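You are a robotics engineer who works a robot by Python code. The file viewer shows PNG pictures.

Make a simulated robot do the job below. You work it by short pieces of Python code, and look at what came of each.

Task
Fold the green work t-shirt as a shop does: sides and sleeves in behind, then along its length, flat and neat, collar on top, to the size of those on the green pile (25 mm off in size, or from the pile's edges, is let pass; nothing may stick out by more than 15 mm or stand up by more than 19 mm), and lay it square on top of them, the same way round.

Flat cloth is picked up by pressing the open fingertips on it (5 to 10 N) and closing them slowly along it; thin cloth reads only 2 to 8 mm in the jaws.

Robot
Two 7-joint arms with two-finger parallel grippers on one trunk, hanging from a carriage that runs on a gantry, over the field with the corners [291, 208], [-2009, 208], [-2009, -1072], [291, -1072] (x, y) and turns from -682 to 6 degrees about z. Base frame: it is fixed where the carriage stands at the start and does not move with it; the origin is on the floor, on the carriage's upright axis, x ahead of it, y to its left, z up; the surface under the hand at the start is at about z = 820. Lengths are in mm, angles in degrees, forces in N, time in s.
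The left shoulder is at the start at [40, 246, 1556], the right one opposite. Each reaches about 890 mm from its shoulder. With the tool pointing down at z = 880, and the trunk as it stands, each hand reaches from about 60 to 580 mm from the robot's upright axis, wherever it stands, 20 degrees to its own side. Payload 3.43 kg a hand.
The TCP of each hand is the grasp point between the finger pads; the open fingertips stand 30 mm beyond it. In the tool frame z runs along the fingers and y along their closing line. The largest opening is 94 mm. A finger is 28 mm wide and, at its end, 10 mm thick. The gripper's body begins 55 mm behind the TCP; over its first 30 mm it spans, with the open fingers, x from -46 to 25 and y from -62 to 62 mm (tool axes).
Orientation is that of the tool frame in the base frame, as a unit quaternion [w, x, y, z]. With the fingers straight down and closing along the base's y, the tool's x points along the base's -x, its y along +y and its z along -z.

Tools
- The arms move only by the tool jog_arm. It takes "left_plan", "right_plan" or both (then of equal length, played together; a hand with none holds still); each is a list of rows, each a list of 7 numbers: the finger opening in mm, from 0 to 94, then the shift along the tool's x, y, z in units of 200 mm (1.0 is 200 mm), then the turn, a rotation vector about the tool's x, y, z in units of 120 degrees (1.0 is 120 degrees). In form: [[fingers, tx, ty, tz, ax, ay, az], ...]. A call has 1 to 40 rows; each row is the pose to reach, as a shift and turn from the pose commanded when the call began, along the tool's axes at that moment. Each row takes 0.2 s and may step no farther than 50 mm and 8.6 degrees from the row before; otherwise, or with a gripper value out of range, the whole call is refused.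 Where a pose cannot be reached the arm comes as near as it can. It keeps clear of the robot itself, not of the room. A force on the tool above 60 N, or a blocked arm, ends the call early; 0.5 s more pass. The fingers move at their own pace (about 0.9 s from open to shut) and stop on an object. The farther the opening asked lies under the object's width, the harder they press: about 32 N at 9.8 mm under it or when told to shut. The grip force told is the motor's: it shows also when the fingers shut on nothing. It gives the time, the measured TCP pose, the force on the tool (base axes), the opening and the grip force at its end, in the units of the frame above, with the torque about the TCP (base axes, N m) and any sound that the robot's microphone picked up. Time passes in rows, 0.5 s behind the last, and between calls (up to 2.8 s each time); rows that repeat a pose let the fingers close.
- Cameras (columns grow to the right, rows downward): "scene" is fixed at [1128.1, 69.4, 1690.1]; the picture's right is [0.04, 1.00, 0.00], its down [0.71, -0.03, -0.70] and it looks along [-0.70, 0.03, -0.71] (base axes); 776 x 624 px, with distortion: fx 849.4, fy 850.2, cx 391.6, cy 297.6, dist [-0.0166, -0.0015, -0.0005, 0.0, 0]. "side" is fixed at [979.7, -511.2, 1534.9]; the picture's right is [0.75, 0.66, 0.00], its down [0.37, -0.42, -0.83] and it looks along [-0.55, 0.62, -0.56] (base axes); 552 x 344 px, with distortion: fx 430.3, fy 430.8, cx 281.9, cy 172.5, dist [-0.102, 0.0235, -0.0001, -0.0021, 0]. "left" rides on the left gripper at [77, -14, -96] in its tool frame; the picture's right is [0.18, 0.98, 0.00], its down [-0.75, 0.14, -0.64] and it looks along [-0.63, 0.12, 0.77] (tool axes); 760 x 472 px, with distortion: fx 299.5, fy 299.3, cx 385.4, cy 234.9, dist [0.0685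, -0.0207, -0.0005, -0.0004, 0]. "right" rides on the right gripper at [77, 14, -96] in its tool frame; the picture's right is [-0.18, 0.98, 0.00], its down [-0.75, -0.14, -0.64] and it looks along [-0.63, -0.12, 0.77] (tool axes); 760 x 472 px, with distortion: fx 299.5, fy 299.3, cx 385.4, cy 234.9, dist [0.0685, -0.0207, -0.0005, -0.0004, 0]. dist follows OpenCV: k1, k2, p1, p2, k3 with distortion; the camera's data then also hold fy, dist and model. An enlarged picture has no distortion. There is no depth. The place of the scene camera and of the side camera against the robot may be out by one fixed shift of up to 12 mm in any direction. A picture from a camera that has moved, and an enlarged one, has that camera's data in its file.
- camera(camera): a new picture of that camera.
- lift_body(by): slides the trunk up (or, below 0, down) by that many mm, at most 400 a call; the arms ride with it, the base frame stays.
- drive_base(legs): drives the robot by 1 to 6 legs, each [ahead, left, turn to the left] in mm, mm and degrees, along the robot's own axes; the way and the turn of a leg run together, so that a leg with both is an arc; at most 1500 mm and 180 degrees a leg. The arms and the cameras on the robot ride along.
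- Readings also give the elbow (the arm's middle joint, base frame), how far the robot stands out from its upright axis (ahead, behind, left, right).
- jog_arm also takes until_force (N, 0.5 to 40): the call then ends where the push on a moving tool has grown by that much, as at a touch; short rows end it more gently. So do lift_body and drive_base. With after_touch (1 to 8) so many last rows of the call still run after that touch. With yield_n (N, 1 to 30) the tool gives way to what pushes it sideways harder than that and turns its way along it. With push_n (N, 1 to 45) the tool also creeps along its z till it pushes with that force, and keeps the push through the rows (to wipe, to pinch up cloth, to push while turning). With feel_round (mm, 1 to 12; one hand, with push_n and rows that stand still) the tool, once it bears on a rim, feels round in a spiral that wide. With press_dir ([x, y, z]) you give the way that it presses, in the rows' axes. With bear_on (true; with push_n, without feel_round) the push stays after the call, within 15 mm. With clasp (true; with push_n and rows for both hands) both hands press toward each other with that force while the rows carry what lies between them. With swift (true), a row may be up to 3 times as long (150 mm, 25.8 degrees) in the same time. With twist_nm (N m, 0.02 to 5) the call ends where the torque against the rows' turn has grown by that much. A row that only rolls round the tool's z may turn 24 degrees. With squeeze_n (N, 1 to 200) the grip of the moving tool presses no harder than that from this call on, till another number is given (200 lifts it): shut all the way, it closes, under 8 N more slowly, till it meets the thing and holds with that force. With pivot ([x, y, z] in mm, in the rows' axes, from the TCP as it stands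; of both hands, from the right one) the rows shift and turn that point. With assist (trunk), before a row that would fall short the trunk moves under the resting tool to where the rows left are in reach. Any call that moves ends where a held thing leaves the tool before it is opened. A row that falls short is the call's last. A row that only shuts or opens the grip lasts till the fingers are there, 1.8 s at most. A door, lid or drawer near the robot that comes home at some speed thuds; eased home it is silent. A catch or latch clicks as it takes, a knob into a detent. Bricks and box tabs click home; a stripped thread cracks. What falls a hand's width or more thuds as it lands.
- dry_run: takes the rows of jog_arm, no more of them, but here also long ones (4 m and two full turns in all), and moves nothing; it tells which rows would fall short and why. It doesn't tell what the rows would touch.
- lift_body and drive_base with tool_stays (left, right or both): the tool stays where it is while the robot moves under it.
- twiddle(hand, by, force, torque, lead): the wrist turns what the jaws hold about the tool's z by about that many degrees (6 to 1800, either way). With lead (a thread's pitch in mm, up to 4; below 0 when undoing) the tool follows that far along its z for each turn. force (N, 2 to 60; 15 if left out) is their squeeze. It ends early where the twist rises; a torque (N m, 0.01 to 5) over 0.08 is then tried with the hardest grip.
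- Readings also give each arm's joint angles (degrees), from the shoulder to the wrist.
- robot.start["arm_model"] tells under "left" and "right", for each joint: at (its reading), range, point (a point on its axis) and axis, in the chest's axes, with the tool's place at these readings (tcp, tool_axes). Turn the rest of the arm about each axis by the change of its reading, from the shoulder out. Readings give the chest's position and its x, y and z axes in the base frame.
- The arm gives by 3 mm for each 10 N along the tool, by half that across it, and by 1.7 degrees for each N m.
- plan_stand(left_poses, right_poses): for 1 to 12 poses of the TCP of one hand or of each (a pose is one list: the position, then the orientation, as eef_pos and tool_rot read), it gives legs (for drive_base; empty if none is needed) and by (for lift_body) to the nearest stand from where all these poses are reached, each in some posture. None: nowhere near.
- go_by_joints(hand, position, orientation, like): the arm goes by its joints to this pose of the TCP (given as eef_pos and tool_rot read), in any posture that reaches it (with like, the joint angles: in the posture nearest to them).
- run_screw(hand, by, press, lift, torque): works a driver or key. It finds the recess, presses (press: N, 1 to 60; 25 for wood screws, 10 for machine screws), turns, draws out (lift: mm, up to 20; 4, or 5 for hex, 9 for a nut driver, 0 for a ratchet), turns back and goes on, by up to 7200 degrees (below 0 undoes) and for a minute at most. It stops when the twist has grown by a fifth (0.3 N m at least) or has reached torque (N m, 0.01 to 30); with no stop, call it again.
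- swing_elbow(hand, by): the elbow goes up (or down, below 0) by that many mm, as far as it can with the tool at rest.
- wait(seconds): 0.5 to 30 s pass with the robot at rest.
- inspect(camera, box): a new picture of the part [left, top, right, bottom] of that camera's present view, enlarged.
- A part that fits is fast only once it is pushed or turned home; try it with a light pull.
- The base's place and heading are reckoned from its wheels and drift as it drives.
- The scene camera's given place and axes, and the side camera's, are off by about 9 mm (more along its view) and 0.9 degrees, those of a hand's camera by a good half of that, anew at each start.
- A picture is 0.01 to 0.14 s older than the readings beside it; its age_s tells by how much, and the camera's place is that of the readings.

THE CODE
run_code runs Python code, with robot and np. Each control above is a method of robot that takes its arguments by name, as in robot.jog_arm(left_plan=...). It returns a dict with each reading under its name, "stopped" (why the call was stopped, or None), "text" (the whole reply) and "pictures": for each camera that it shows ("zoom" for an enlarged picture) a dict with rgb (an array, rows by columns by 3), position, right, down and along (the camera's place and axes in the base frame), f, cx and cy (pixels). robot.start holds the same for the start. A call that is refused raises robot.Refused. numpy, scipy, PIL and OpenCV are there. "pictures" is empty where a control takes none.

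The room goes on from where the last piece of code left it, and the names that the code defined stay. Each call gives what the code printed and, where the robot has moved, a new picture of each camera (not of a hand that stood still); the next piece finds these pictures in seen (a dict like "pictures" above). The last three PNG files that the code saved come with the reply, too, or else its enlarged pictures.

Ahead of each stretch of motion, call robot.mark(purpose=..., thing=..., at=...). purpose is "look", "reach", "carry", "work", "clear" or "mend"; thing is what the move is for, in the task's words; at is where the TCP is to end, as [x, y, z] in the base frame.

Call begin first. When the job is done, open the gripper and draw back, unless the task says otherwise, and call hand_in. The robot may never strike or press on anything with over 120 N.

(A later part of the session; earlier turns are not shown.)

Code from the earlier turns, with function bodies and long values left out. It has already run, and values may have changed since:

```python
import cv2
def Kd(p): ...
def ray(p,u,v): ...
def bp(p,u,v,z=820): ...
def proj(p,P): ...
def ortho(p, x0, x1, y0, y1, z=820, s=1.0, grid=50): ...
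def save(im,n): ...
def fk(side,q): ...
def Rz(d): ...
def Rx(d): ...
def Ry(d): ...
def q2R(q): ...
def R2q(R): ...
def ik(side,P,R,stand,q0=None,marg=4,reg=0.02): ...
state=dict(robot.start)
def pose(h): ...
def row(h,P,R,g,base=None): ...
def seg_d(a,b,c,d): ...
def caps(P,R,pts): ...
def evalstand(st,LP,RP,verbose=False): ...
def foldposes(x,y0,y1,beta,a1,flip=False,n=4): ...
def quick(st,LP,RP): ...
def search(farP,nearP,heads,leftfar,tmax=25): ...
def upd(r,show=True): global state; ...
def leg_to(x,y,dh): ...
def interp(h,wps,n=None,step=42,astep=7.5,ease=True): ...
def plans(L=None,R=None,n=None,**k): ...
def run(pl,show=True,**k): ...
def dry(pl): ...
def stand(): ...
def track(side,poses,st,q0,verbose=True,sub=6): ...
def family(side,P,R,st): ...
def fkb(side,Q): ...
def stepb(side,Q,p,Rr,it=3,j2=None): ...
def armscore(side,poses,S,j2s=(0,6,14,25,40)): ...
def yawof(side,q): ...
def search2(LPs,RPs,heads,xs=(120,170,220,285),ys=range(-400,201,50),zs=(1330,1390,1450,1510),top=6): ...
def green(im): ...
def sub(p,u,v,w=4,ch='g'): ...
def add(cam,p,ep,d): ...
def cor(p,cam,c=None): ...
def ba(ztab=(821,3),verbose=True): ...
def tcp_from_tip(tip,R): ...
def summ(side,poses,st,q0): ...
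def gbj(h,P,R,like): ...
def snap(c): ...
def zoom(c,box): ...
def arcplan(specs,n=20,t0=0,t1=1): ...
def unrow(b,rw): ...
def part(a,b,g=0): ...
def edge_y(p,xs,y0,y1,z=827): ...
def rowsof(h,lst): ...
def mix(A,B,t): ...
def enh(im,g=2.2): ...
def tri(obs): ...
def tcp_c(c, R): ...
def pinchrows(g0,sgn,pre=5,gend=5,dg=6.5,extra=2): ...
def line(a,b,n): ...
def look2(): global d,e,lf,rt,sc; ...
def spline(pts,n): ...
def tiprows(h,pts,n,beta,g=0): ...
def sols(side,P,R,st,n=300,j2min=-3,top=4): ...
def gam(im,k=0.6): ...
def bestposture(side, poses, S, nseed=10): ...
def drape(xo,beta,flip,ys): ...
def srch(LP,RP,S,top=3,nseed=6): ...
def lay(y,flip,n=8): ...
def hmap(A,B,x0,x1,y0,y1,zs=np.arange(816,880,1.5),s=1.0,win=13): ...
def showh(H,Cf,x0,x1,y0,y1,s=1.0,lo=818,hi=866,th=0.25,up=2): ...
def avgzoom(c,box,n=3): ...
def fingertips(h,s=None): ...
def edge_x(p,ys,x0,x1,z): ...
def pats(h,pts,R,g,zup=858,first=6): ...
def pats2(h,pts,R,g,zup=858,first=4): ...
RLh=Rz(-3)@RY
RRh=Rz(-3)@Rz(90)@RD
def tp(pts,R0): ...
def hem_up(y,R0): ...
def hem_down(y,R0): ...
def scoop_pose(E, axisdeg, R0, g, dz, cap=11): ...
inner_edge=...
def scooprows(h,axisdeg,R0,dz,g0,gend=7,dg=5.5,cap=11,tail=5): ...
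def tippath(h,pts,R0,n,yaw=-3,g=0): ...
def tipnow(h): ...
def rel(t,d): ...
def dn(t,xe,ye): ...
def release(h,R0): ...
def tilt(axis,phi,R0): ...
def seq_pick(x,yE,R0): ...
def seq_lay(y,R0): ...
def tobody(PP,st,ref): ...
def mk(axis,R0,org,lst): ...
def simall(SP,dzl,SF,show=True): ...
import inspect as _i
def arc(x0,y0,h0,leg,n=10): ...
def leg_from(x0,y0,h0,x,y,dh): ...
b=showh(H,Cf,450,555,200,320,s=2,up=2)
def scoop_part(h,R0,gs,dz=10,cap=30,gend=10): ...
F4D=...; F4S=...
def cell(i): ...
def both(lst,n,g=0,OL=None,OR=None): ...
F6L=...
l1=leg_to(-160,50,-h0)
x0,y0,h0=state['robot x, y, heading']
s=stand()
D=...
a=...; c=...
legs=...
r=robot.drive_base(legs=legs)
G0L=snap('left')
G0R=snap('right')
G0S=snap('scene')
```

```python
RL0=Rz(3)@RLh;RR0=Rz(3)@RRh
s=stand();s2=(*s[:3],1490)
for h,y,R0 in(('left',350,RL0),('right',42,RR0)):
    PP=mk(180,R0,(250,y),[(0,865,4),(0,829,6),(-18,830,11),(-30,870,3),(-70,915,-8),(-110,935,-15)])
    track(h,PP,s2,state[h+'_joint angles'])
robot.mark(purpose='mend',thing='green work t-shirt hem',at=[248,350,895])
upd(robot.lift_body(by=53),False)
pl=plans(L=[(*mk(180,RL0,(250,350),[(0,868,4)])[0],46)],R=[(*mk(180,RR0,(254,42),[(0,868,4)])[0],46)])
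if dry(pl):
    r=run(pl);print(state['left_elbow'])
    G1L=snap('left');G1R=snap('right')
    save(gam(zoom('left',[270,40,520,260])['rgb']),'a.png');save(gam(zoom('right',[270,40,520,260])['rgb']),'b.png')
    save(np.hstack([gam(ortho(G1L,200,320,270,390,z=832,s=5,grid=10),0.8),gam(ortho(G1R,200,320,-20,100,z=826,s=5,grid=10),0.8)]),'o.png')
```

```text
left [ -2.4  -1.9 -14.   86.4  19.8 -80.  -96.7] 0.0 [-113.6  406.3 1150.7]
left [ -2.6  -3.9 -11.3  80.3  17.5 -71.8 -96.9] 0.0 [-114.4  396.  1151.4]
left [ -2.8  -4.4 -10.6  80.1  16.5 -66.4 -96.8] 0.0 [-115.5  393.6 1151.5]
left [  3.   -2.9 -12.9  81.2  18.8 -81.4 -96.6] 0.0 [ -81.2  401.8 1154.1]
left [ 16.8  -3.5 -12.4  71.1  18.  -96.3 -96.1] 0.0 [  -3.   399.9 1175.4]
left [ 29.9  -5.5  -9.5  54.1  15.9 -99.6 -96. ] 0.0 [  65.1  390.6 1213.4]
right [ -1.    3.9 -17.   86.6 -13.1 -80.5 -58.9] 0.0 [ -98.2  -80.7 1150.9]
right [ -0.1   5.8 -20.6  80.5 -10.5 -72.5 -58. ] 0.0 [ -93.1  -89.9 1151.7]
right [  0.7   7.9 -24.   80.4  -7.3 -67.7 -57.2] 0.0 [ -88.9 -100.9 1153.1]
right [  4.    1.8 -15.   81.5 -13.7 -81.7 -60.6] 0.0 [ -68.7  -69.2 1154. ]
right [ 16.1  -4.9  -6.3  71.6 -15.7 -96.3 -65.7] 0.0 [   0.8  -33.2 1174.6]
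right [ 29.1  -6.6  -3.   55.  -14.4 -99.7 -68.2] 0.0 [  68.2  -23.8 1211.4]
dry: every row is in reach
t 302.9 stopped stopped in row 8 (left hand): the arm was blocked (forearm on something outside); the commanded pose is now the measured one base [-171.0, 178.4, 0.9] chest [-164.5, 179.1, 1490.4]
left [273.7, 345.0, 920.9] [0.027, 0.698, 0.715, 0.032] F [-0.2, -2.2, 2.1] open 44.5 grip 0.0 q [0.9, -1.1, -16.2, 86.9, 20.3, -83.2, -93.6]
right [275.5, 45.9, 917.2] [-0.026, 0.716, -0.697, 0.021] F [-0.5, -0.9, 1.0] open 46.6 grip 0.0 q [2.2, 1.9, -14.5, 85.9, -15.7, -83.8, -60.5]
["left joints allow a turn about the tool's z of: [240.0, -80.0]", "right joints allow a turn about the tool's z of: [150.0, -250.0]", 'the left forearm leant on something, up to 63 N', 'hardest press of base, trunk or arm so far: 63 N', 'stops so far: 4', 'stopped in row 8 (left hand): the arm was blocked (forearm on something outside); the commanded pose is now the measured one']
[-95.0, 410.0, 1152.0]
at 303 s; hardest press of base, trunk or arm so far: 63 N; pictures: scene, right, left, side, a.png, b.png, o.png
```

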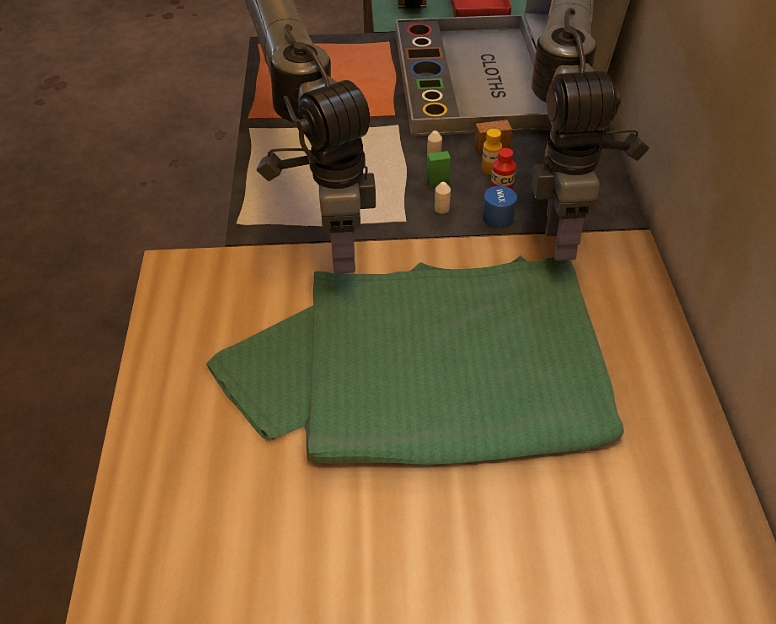

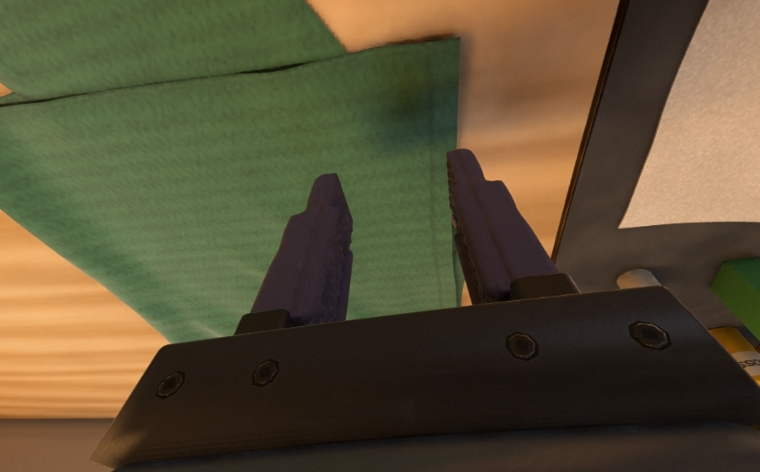

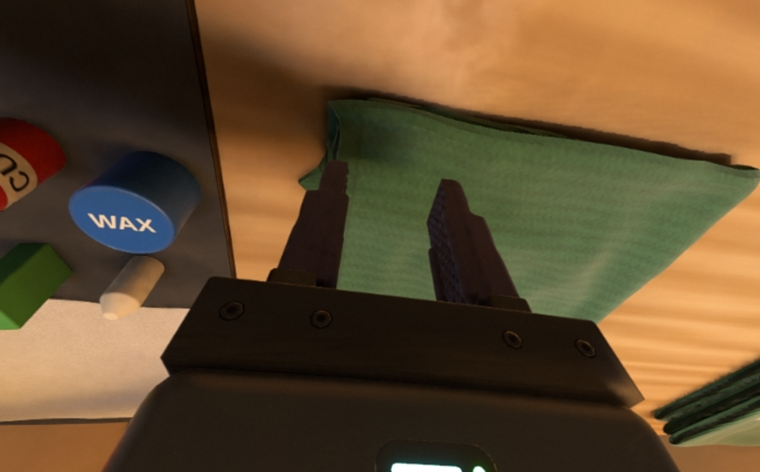

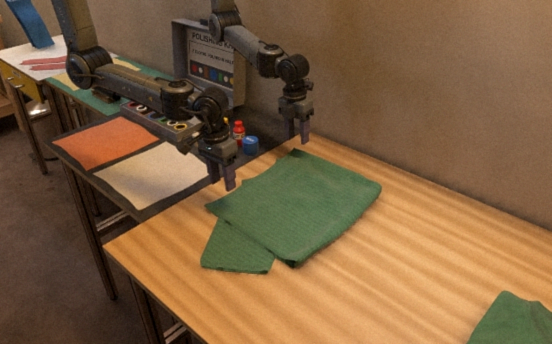

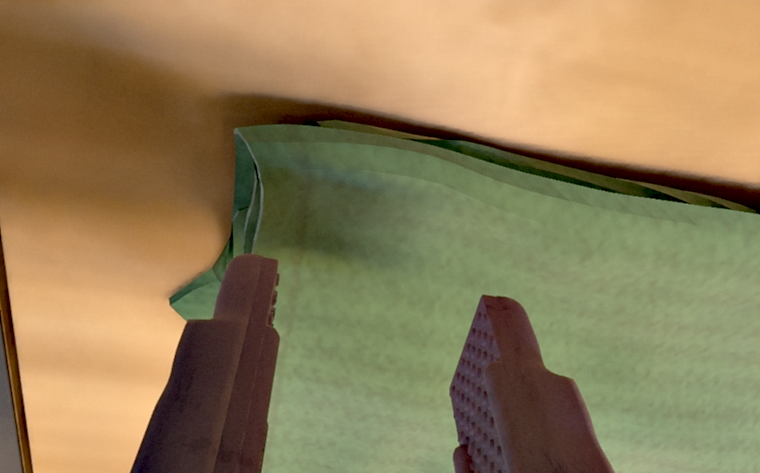

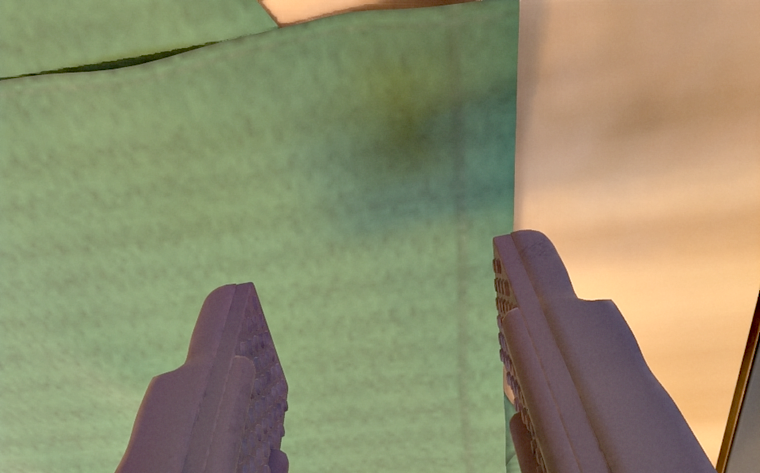

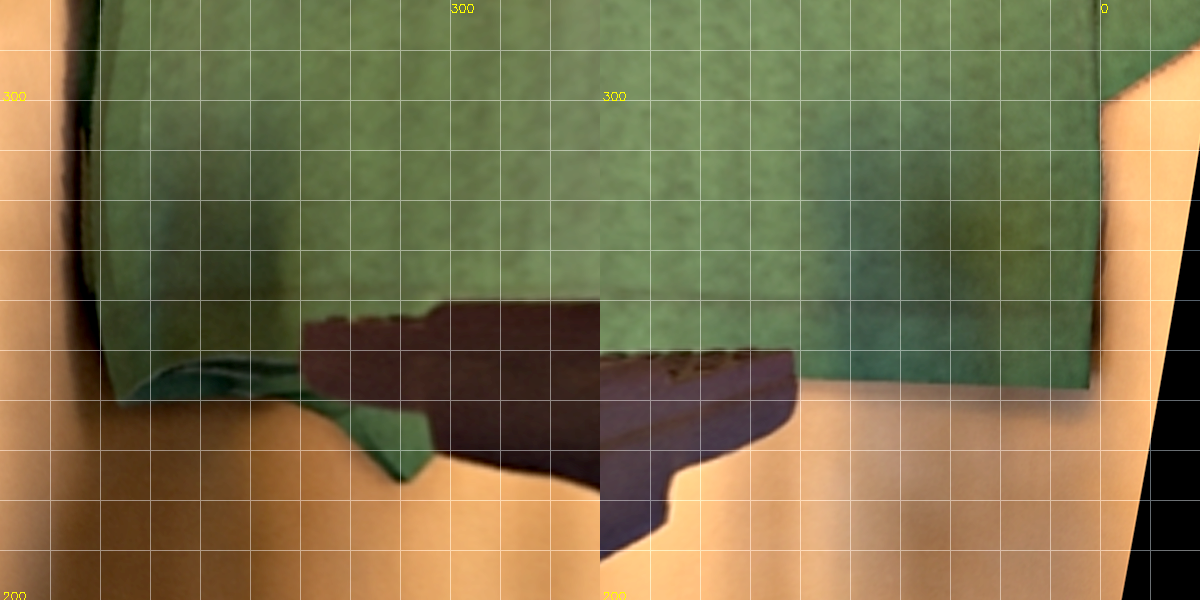

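```python
G1S=snap('scene');G1D=snap('side')
A=G1S['rgb'][0:240,380:660];B=F4S['rgb'][0:240,380:660]
save(cv2.resize(np.hstack([B,A]),None,fx=2.5,fy=2.5,interpolation=cv2.INTER_CUBIC),'a.png')
Zd=avgzoom('side',[140,0,300,130]);save(gam(Zd['rgb']),'b.png')
B=F4D['rgb'][0:130,140:300];save(gam(cv2.resize(B,None,fx=4,fy=4,interpolation=cv2.INTER_CUBIC)),'c.png')
print(state['left_elbow'],fk('left',state['left_joint angles'])[2]@Rz(stand()[2]).T+[stand()[0],stand()[1],stand()[3]])
```

```text
[-95.0, 410.0, 1152.0] [[-127.2  352.9 1490.4]
 [-128.4  425.9 1490.4]
 [-126.7  423.9 1388.8]
 [ -92.8  411.3 1152.4]
 [ 178.8  336.2 1111.6]
 [ 256.6  343.  1108.7]
 [ 261.2  343.3 1053.9]]
at 303 s; hardest press of base, trunk or arm so far: 63 N; pictures: a.png, b.png, c.png
```

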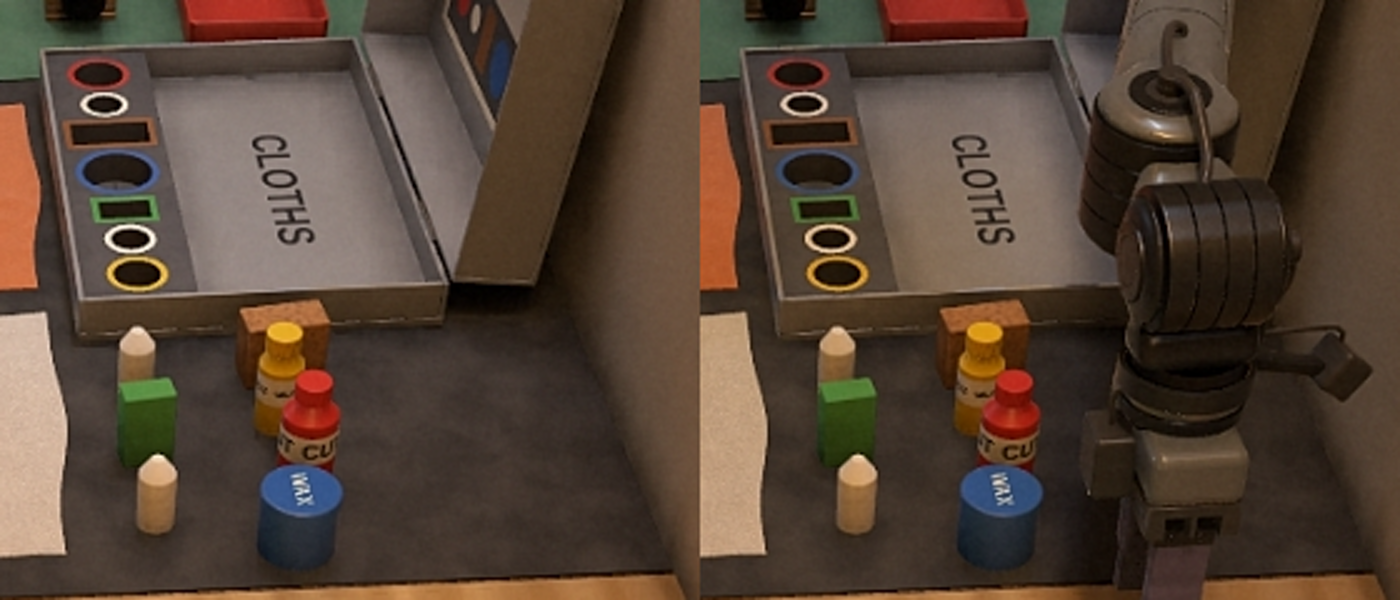

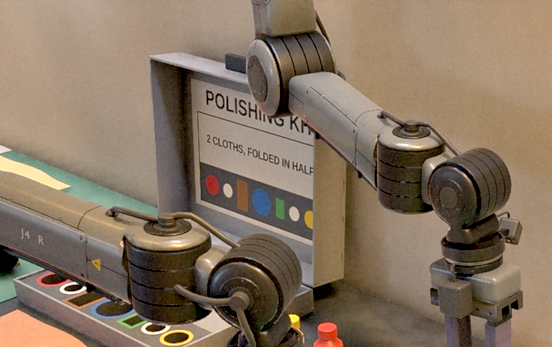

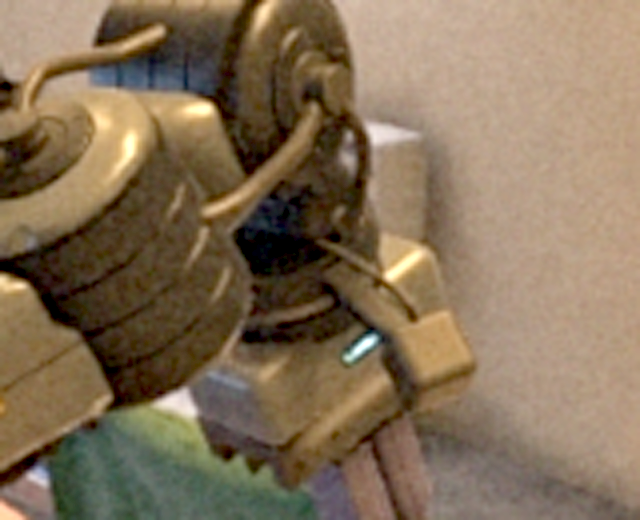

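```python
B0,_=tri([(G1S,562,112),(G1D,231,106)]);print(B0,_)
B1,_=tri([(G1S,592,113),(G1D,240,104)]);print(B1,_)
def onplane(p,u,v,ax,val):
    d=ray(p,u,v);return np.array(p['position'])+d*(val-p['position'][ax])/d[ax]
print('near front top',onplane(G1D,234,37,0,B0[0]),'near back top',onplane(G1D,246,33,0,B0[0]))
print('scene rim',onplane(G1S,590,0,0,B0[0]),onplane(G1S,630,0,0,B0[0]))
print('far front top',onplane(G1D,171,22,1,onplane(G1D,234,37,0,B0[0])[1]))
```

```text
[-114.6  428.   850.5] [array([-0.2, -1.5]), array([0.4, 0.6])]
[-131.8  487.4  833.5] [array([-0.1, -0.8]), array([0.2, 0.3])]
near front top [-114.6  462.2 1100. ] near back top [-114.6  519.2 1101.5]
scene rim [-114.6  444.2 1053.3] [-114.6  508.1 1051.6]
far front top [-482.1  462.2 1091.4]
at 303 s; hardest press of base, trunk or arm so far: 63 N; pictures: none, as the robot has not moved
```

```python
def lidgap(e):
    # distance of an elbow centre from the lid's box
    lo=np.array([-490,420,820]);hi=np.array([-105,520,1103]);return float(np.linalg.norm(np.maximum(0,np.maximum(lo-e,e-hi))))
def simh(h,PP,st,q0=None,show=True):
    q0=state[h+'_joint angles'] if q0 is None else q0
    s0=stand();Q=np.array(track(h,tobody(PP,st,s0),s0,q0,False,8));out=[]
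    for q,(P,R) in zip(Q,PP):
        t,Rt,pts=fk(h,q);B=Rz(st[2]);c=np.array([st[0],st[1],st[3]]);e=B@pts[3]+c
        if show:print(h,q.round(0),'err',round(float(np.linalg.norm(B@t+c-P))),'elbow',e.round(0),'lid',round(lidgap(e)))
    return Q
print(lidgap(np.array(state['left_elbow'])))
s2=(-165,122,0.9,1530)
for h,y,R0 in(('left',350,RL0),('right',42,RR0)):
    PP=mk(180,R0,(250,y),[(0,865,4),(0,829,6),(-18,830,11),(-30,870,3),(-70,915,-8),(-110,935,-15)])
    simh(h,PP,s2)
```

```text
51.0
left [  -2.   -3.   -3.   80.   12.  -74. -100.] err 0 elbow [-111.  349. 1191.] lid 113
left [  -1.   -4.   -1.   73.   10.  -65. -100.] err 0 elbow [-105.  344. 1192.] lid 116
left [  -1.   -5.    0.   73.    9.  -60. -100.] err 0 elbow [-105.  342. 1192.] lid 118
left [   3.   -3.   -2.   75.   12.  -75. -100.] err 0 elbow [ -77.  350. 1194.] lid 118
left [ 17.  -2.  -4.  65.  12. -90. -98.] err 0 elbow [  -1.  357. 1215.] lid 165
left [ 31.  -2.  -3.  47.  11. -93. -97.] err 0 elbow [  72.  356. 1256.] lid 242
right [  4.   2. -27.  75.  -8. -74. -54.] err 0 elbow [ -69. -123. 1194.] lid 551
right [  6.   3. -30.  67.  -5. -66. -54.] err 0 elbow [ -60. -123. 1195.] lid 552
right [  7.   4. -34.  67.  -2. -61. -54.] err 0 elbow [ -56. -130. 1196.] lid 560
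right [  9.   0. -25.  69.  -9. -74. -56.] err 0 elbow [ -41. -110. 1200.] lid 542
right [ 20.  -7. -13.  59. -13. -88. -61.] err 0 elbow [  21.  -74. 1225.] lid 524
right [ 35. -10.  -8.  38. -12. -89. -64.] err 0 elbow [  94.  -58. 1275.] lid 546
at 303 s; hardest press of base, trunk or arm so far: 63 N; pictures: none, as the robot has not moved
```

```python
robot.mark(purpose='mend',thing='left elbow clear of the polishing kit',at=[274,290,960])
upd(robot.drive_base(legs=[[0,-56,0]]),False);upd(robot.lift_body(by=40),False);print(stand(),state['left_elbow'])
robot.mark(purpose='mend',thing='green work t-shirt hem',at=[248,350,890])
pl=plans(L=[(*mk(180,RL0,(250,349),[(0,860,4)])[0],46)],R=[(*mk(180,RR0,(256,36),[(0,856,4)])[0],46)])
if dry(pl):
    r=run(pl);print(state['left_elbow'],lidgap(np.array(state['left_elbow'])))
    G2L=snap('left');G2R=snap('right')
    save(gam(zoom('left',[290,60,490,230])['rgb']),'a.png')
    H,Cf=hmap(G1L,G2L,215,330,290,390,s=2.5,win=7);save(showh(H,Cf,215,330,290,390,s=2.5,up=2),'h.png')
    save(np.hstack([gam(ortho(G2L,200,320,270,390,z=832,s=5,grid=10),0.8),gam(ortho(G2R,200,320,-20,100,z=826,s=5,grid=10),0.8)]),'o.png')
```

```text
(-166.4, 178.3, 0.9, 1530.5) [-94.0, 411.0, 1193.0]
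dry: every row is in reach
t 306.9 stopped None base [-170.9, 178.4, 0.9] chest [-166.3, 178.3, 1530.6]
left [248.4, 348.4, 889.8] [0.027, 0.707, 0.706, 0.025] F [1.0, -2.8, 0.0] open 44.5 grip 0.1 q [-0.9, -3.9, -11.1, 77.0, 14.8, -72.1, -94.5]
right [254.5, 35.4, 885.9] [0.025, -0.707, 0.707, -0.023] F [-0.6, -1.3, 0.6] open 46.6 grip 0.1 q [2.4, 4.7, -18.5, 75.2, -13.1, -71.9, -58.0]
["left joints allow a turn about the tool's z of: [240.0, -30.0]", "right joints allow a turn about the tool's z of: [90.0, -240.0]", 'hardest press of base, trunk or arm so far: 63 N', 'stops so far: 5']
[-105.0, 397.0, 1193.0] 92.89241088485109
at 307 s; hardest press of base, trunk or arm so far: 63 N; pictures: scene, right, left, side, a.png, h.png, o.png
```

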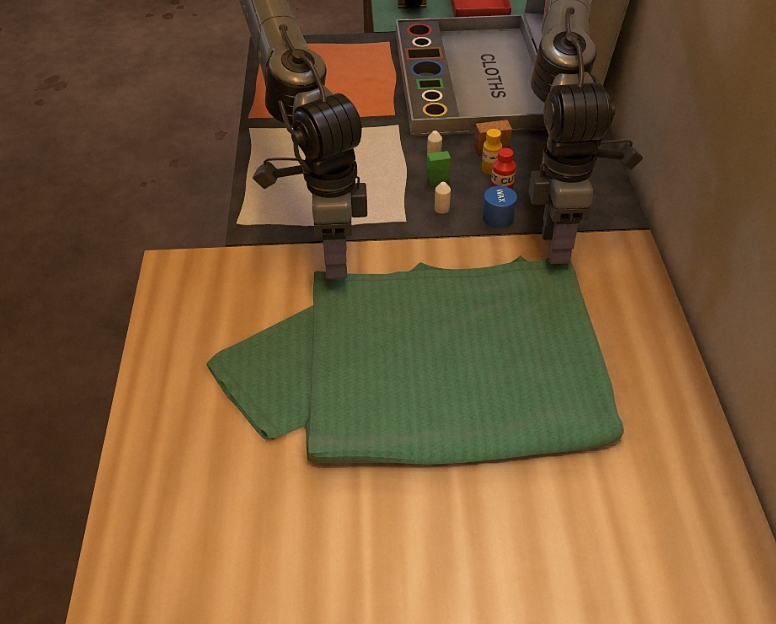

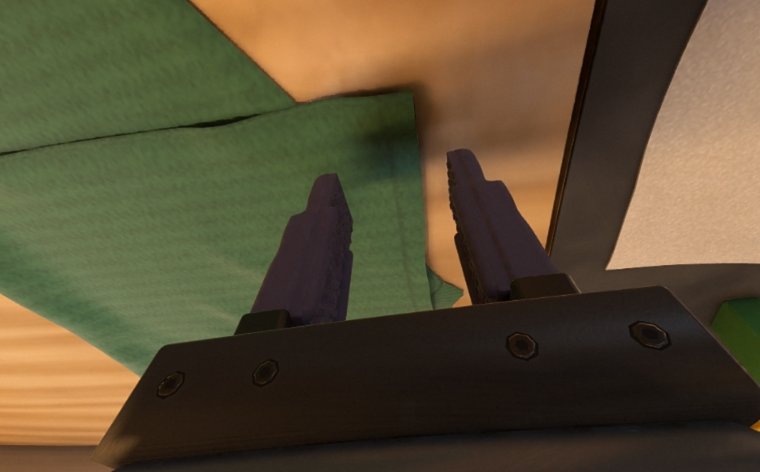

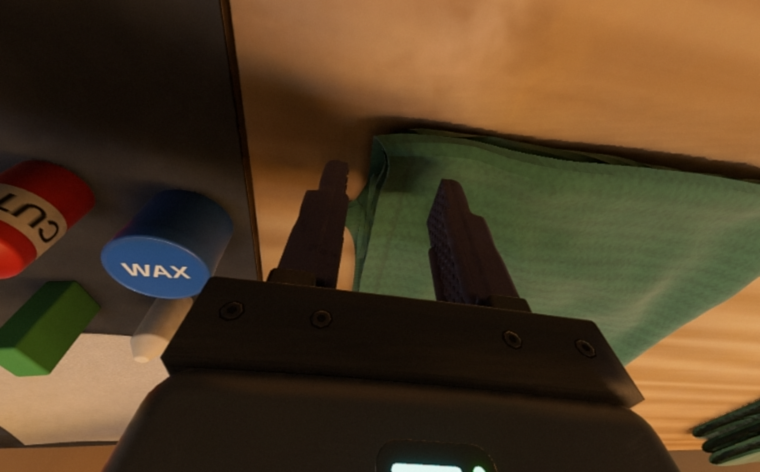

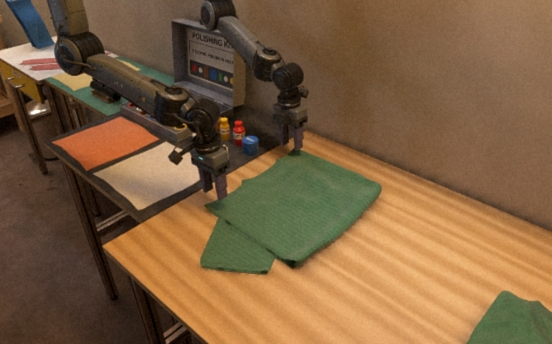

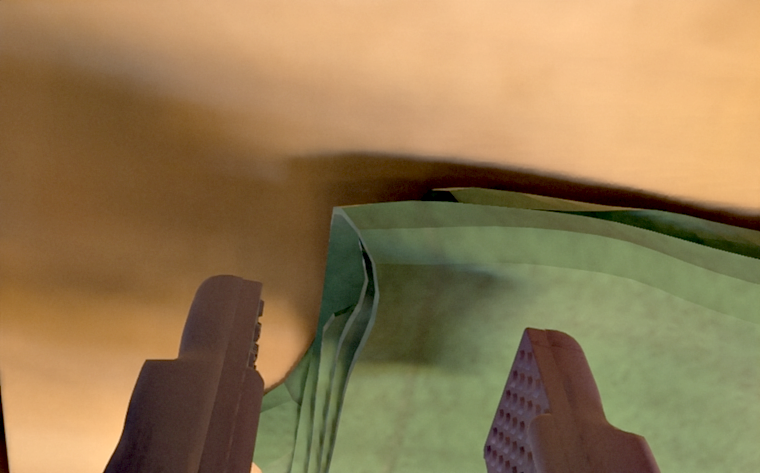

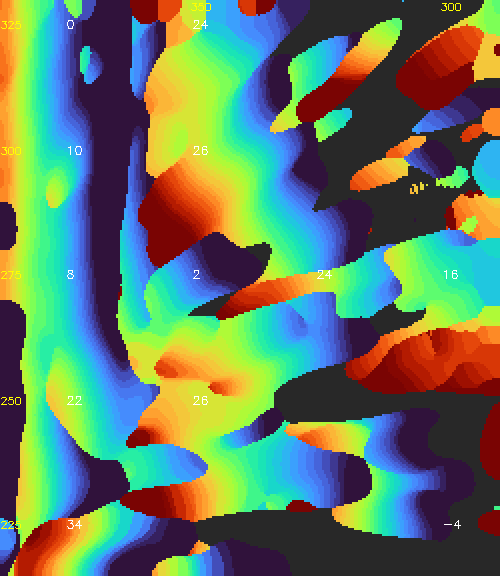

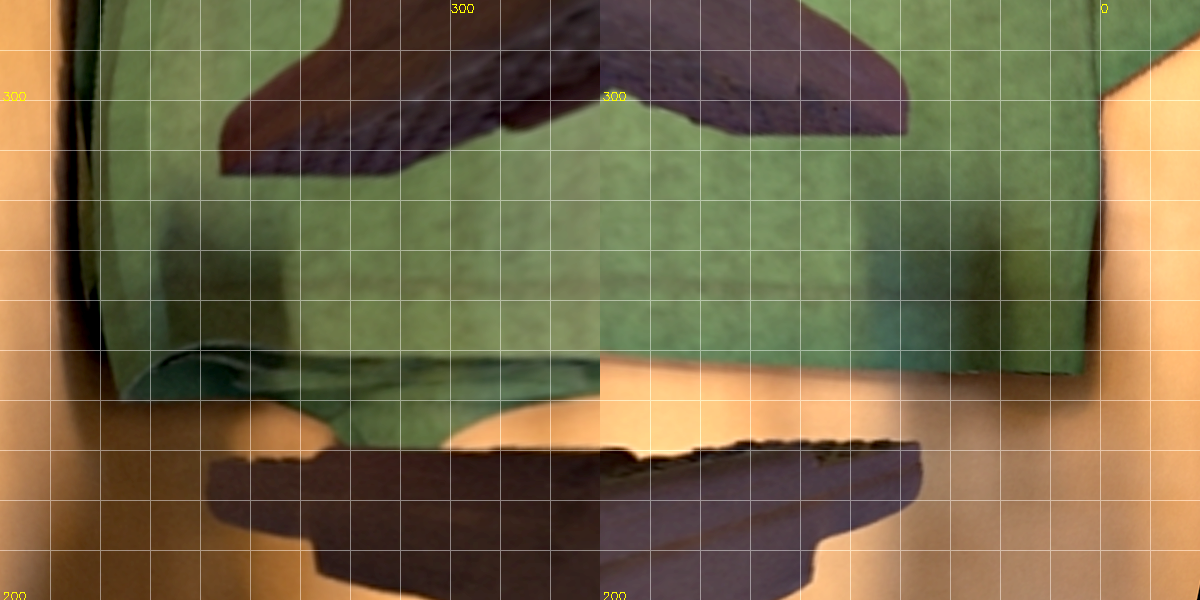

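```python
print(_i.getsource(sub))
a=sub(G1L,[305,70,405,170],6);b=sub(G2L,[340,105,440,205],6);c=sub(F6L,[365,30,465,130],6)
save(np.hstack([gam(x['rgb'],0.6) for x in(a,b,c)]),'a.png')
```

```text
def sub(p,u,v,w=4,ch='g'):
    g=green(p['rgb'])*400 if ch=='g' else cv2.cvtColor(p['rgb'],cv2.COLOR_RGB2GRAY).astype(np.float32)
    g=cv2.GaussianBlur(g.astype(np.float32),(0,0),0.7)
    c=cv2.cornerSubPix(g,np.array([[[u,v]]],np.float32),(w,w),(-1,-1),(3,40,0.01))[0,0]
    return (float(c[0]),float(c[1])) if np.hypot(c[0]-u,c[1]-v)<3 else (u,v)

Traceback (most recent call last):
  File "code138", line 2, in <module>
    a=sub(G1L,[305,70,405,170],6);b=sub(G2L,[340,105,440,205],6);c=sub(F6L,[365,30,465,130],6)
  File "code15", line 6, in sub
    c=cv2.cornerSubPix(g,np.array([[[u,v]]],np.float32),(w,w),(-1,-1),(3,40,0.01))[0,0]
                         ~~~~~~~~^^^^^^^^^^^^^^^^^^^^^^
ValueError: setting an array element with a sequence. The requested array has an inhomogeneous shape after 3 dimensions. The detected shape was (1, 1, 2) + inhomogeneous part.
at 307 s; hardest press of base, trunk or arm so far: 63 N; pictures: none, as the robot has not moved
```

```python
def crop(p,box,k=6):
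    q=dict(p);l,t,r_,b=box;q['rgb']=cv2.resize(p['rgb'][t:b,l:r_],None,fx=k,fy=k,interpolation=cv2.INTER_CUBIC);return q
save(np.hstack([gam(x['rgb'],0.6) for x in(crop(G1L,[305,70,405,170]),crop(G2L,[340,105,440,205]),crop(F6L,[365,30,465,130]))]),'a.png')
```

```text
at 307 s; hardest press of base, trunk or arm so far: 63 N; pictures: a.png
```

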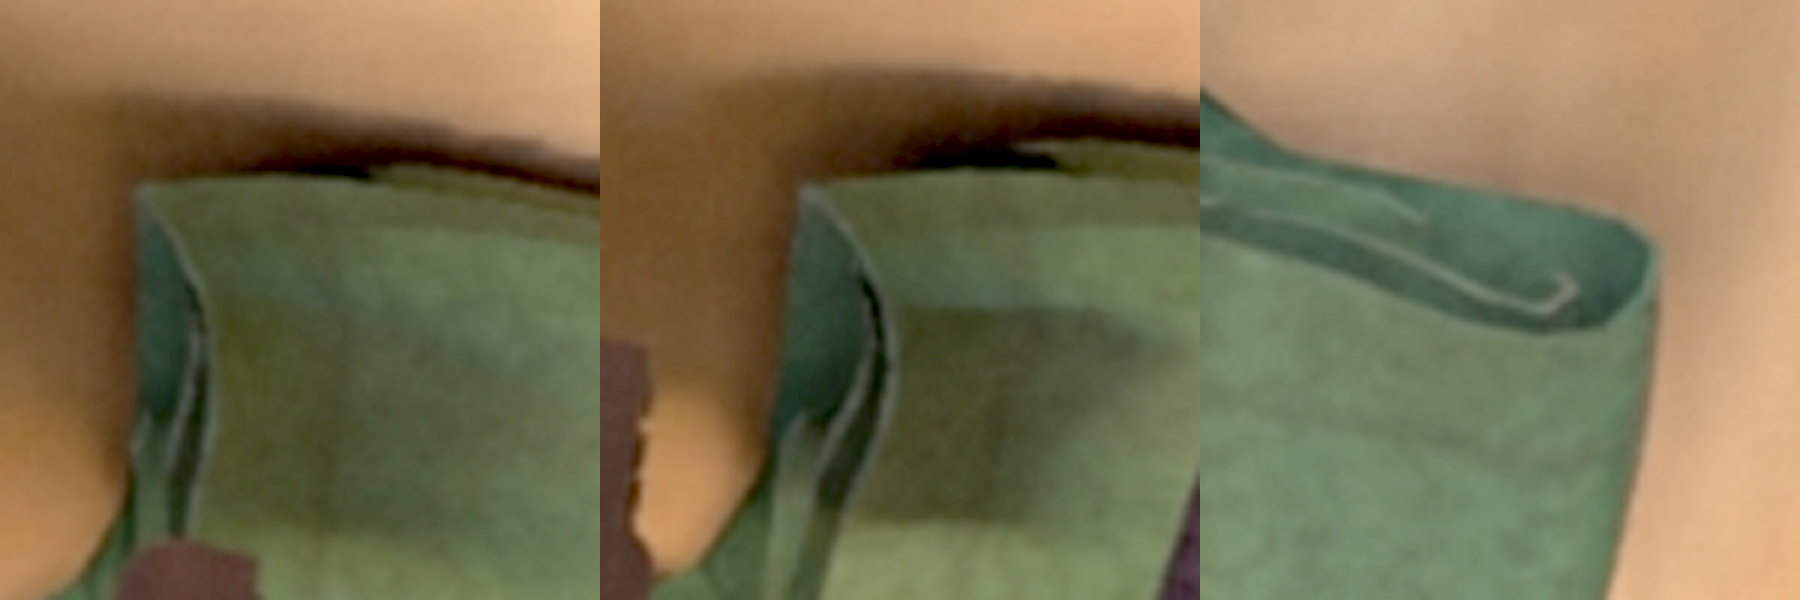

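```python
f=lambda box,u,v,k=6:(box[0]+(u+.5)/k-.5,box[1]+(v+.5)/k-.5)
b1=[305,70];b2=[340,105];b3=[365,30]
print('hem corner',tri([(G1L,*f(b1,142,187)),(G2L,*f(b2,207,186))]))
print('flap inner ply end',tri([(G1L,*f(b1,148,410)),(G2L,*f(b2,208,413))]))
print('lower corner',tri([(G1L,*f(b1,375,172)),(G2L,*f(b2,428,148))]))
print('neck pt',tri([(G1L,*sub(G1L,299,181)),(G0L,*sub(G0L,184,180))]) if 0 else '')
for z in(824,828,832,836):print(z,bp(G2L,*f(b2,170,450),z),bp(G2L,*f(b2,428,148),z))
```

```text
hem corner (array([239.7, 367.9, 837.1]), [array([ 0., -0.]), array([-0. ,  0.1])])
flap inner ply end (array([242.4, 349. , 842.8]), [array([ 0.4, -0.4]), array([-0.4,  0.4])])
lower corner (array([262.7, 367.8, 818. ]), [array([-0.5,  0.7]), array([ 0.5, -0.7])])
neck pt 
824 [241.8 334.4 824. ] [261.1 369.5 824. ]
828 [241.3 336.7 828. ] [260.2 370.9 828. ]
832 [240.9 338.9 832. ] [259.3 372.3 832. ]
836 [240.4 341.2 836. ] [258.4 373.7 836. ]
at 307 s; hardest press of base, trunk or arm so far: 63 N; pictures: none, as the robot has not moved
```

```python
robot.mark(purpose='mend',thing='green work t-shirt hem',at=[264,352,862])
EL=np.array([271,352,832.5]);ER=np.array([273,25,826.5])
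aL=scoop_pose(EL,180,RL0,46,3.2);aR=scoop_pose(ER,180,RR0,46,3.6)
pl=plans(L=[(aL[0]+[0,0,12],aL[1],46),(*aL,46)],R=[(aR[0]+[0,0,12],aR[1],46),(*aR,46)],n=4)
r=run(pl,False);assert not r['stopped']
r=run({'right_plan':[[46,0,0,0,0,0,0]]*4},push_n=6)
print(inner_edge('left',180),inner_edge('right',180),state['left_elbow'])
save(gam(zoom('left',[290,90,490,230])['rgb']),'a.png');save(gam(zoom('right',[290,90,490,230])['rgb']),'b.png')
```

```text
["left joints allow a turn about the tool's z of: [240.0, -30.0]", "right joints allow a turn about the tool's z of: [80.0, -240.0]", 'hardest press of base, trunk or arm so far: 63 N', 'stops so far: 5']
t 309.1 stopped None base [-170.9, 178.4, 0.9] chest [-166.3, 178.2, 1530.7]
left [245.6, 352.4, 861.0] [0.024, 0.707, 0.706, 0.023] F [-0.2, -2.5, 2.3] open 44.5 grip 0.2 q [0.6, -4.5, -9.1, 70.5, 12.7, -67.5, -94.0]
right [247.9, 25.0, 851.8] [0.027, -0.707, 0.707, -0.025] F [-3.4, -3.0, 5.1] open 46.8 grip 1.0 q [3.4, 5.6, -19.8, 68.6, -12.0, -65.5, -58.1]
["right joints allow a turn about the tool's z of: [80.0, -240.0]", 'hardest press of base, trunk or arm so far: 63 N', 'stops so far: 5']
(array([269.8, 352.3, 832.5]), array([225.4, 352.4, 829.6])) (array([273.4,  25.1, 823.6]), array([226.8,  25.1, 820.2])) [-96.0, 394.0, 1194.0]
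at 309 s; hardest press of base, trunk or arm so far: 63 N; pictures: scene, right, left, side, a.png, b.png
```

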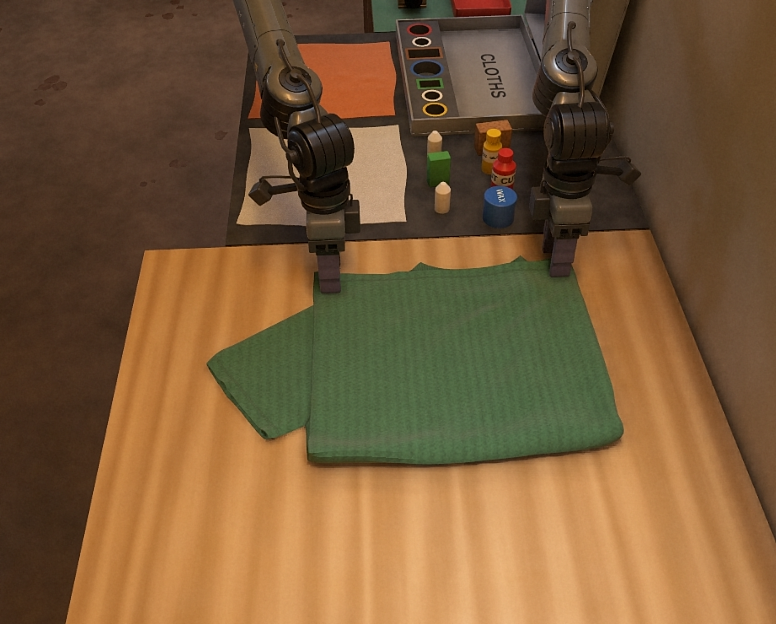

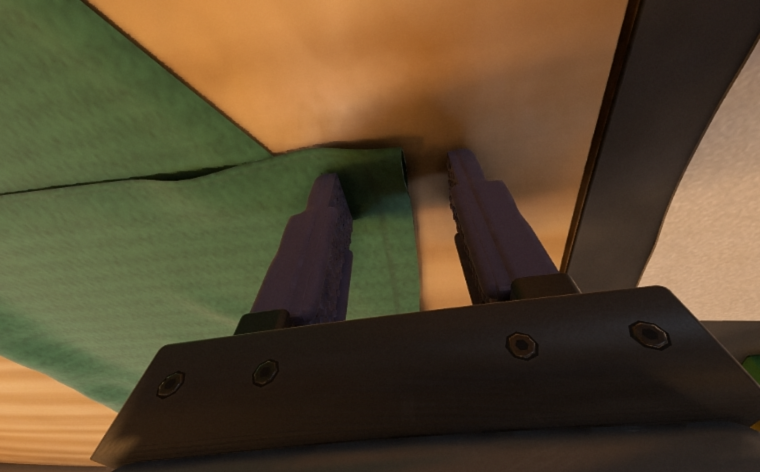

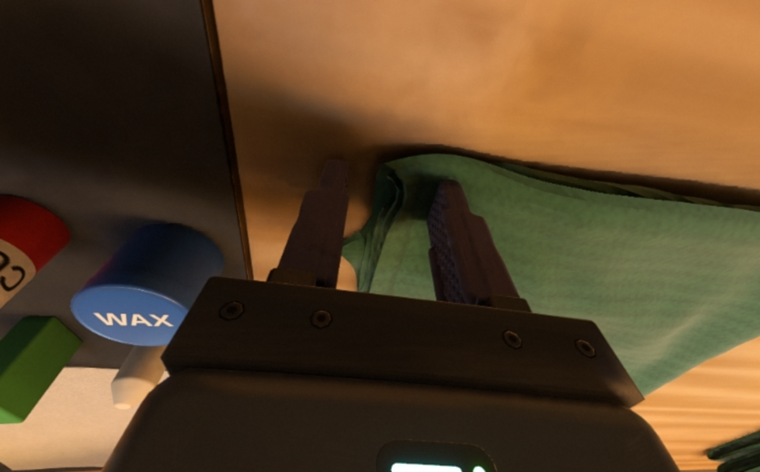

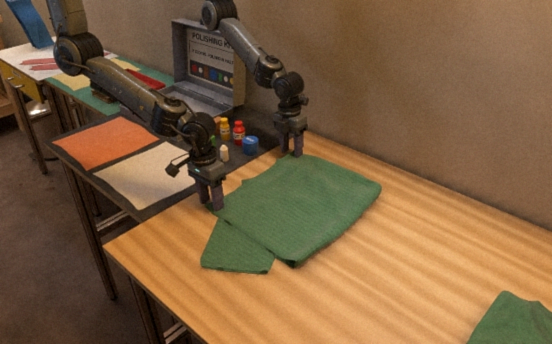

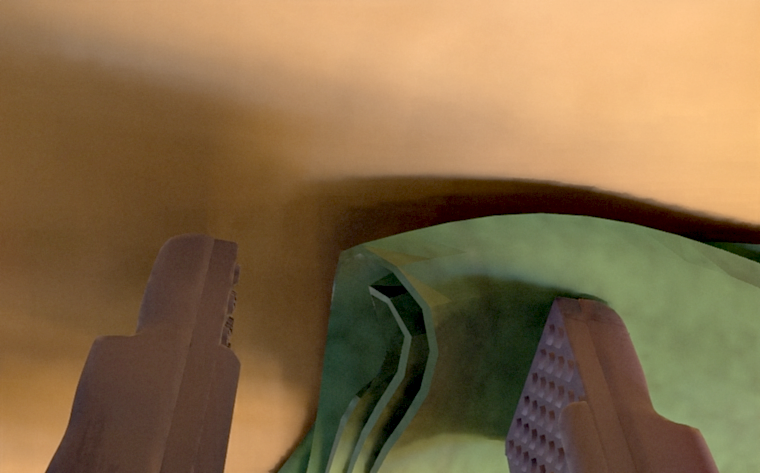

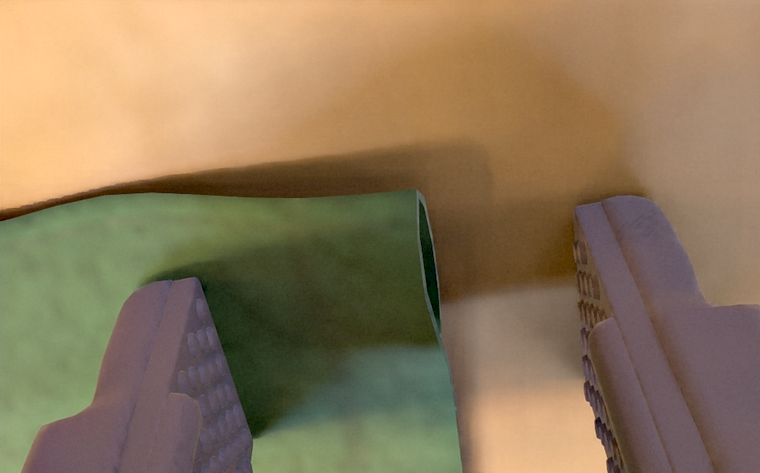

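```python
def scoop2(h,ax,R0,gs,dz,cap,gend,dE=(0,0,0)):
    E=inner_edge(h,ax)[0];prev=state[h+'_opening'];b0=scoop_pose(E,ax,R0,prev,dz,cap);rows=[]
    for k,g in enumerate(gs):
        ge=max(0.75*max(g,prev-9)+0.25*prev,gend);P,R=scoop_pose(E+np.array(dE)*min(1,(k+1)/2),ax,R0,ge,dz,cap)
        rows.append(row(h,P,R,g,base=b0));prev=max(g,prev-9)
    return rows
gs=[40,34,28,22,16,10,0,0,0]
pl=dict(left_plan=scoop2('left',180,RL0,gs,3.2,11,7,(0,0,-1.3)),right_plan=scoop2('right',180,RR0,gs,3.6,11,5))
r=run(pl);assert not r['stopped']
OL=tipnow('left')[:2];OR=tipnow('right')[:2]
lst=[(-2,848,8),(-14,880,0)]
pl=plans(L=[(P,R,0) for P,R in mk(180,RL0,OL,lst)],R=[(P,R,0) for P,R in mk(180,RR0,OR,lst)],n=5)
r=run(pl);print(state['left_elbow'])
save(gam(zoom('left',[230,40,520,260])['rgb']),'a.png');save(gam(zoom('right',[260,60,520,260])['rgb']),'b.png');save(gam(zoom('side',[185,130,335,235])['rgb']),'c.png')
```

```text
t 311.0 stopped None base [-170.8, 178.4, 0.9] chest [-166.2, 178.2, 1530.5]
left [260.8, 352.5, 859.1] [0.067, 0.704, 0.704, 0.067] F [0.0, -3.1, 2.2] open 4.1 grip 10.1 q [-0.6, -5.1, -8.3, 70.9, 12.8, -59.6, -94.9]
right [266.8, 25.4, 851.6] [0.068, -0.703, 0.705, -0.07] F [-1.3, -2.0, 5.5] open 3.1 grip 3.3 q [3.8, 7.9, -24.6, 68.8, -7.0, -58.8, -57.4]
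["left joints allow a turn about the tool's z of: [240.0, -20.0]", "right joints allow a turn about the tool's z of: [80.0, -240.0]", 'hardest press of base, trunk or arm so far: 63 N', 'stops so far: 5']
t 312.5 stopped None base [-170.9, 178.4, 0.9] chest [-166.6, 178.2, 1530.5]
left [280.4, 352.4, 910.3] [-0.001, 0.707, 0.708, 0.0] F [1.2, -3.6, 1.0] open 4.1 grip 10.4 q [6.2, -4.0, -10.6, 72.5, 15.0, -79.2, -94.7]
right [284.4, 25.1, 908.5] [-0.001, 0.708, -0.706, 0.001] F [-1.0, 0.1, 0.2] open 2.0 grip 31.9 q [7.6, 2.0, -12.5, 72.0, -18.3, -78.4, -59.0]
["left joints allow a turn about the tool's z of: [240.0, -50.0]", "right joints allow a turn about the tool's z of: [110.0, -240.0]", 'hardest press of base, trunk or arm so far: 63 N', 'stops so far: 5']
[-63.0, 397.0, 1198.0]
at 313 s; hardest press of base, trunk or arm so far: 63 N; pictures: scene, right, left, side, a.png, b.png, c.png
```

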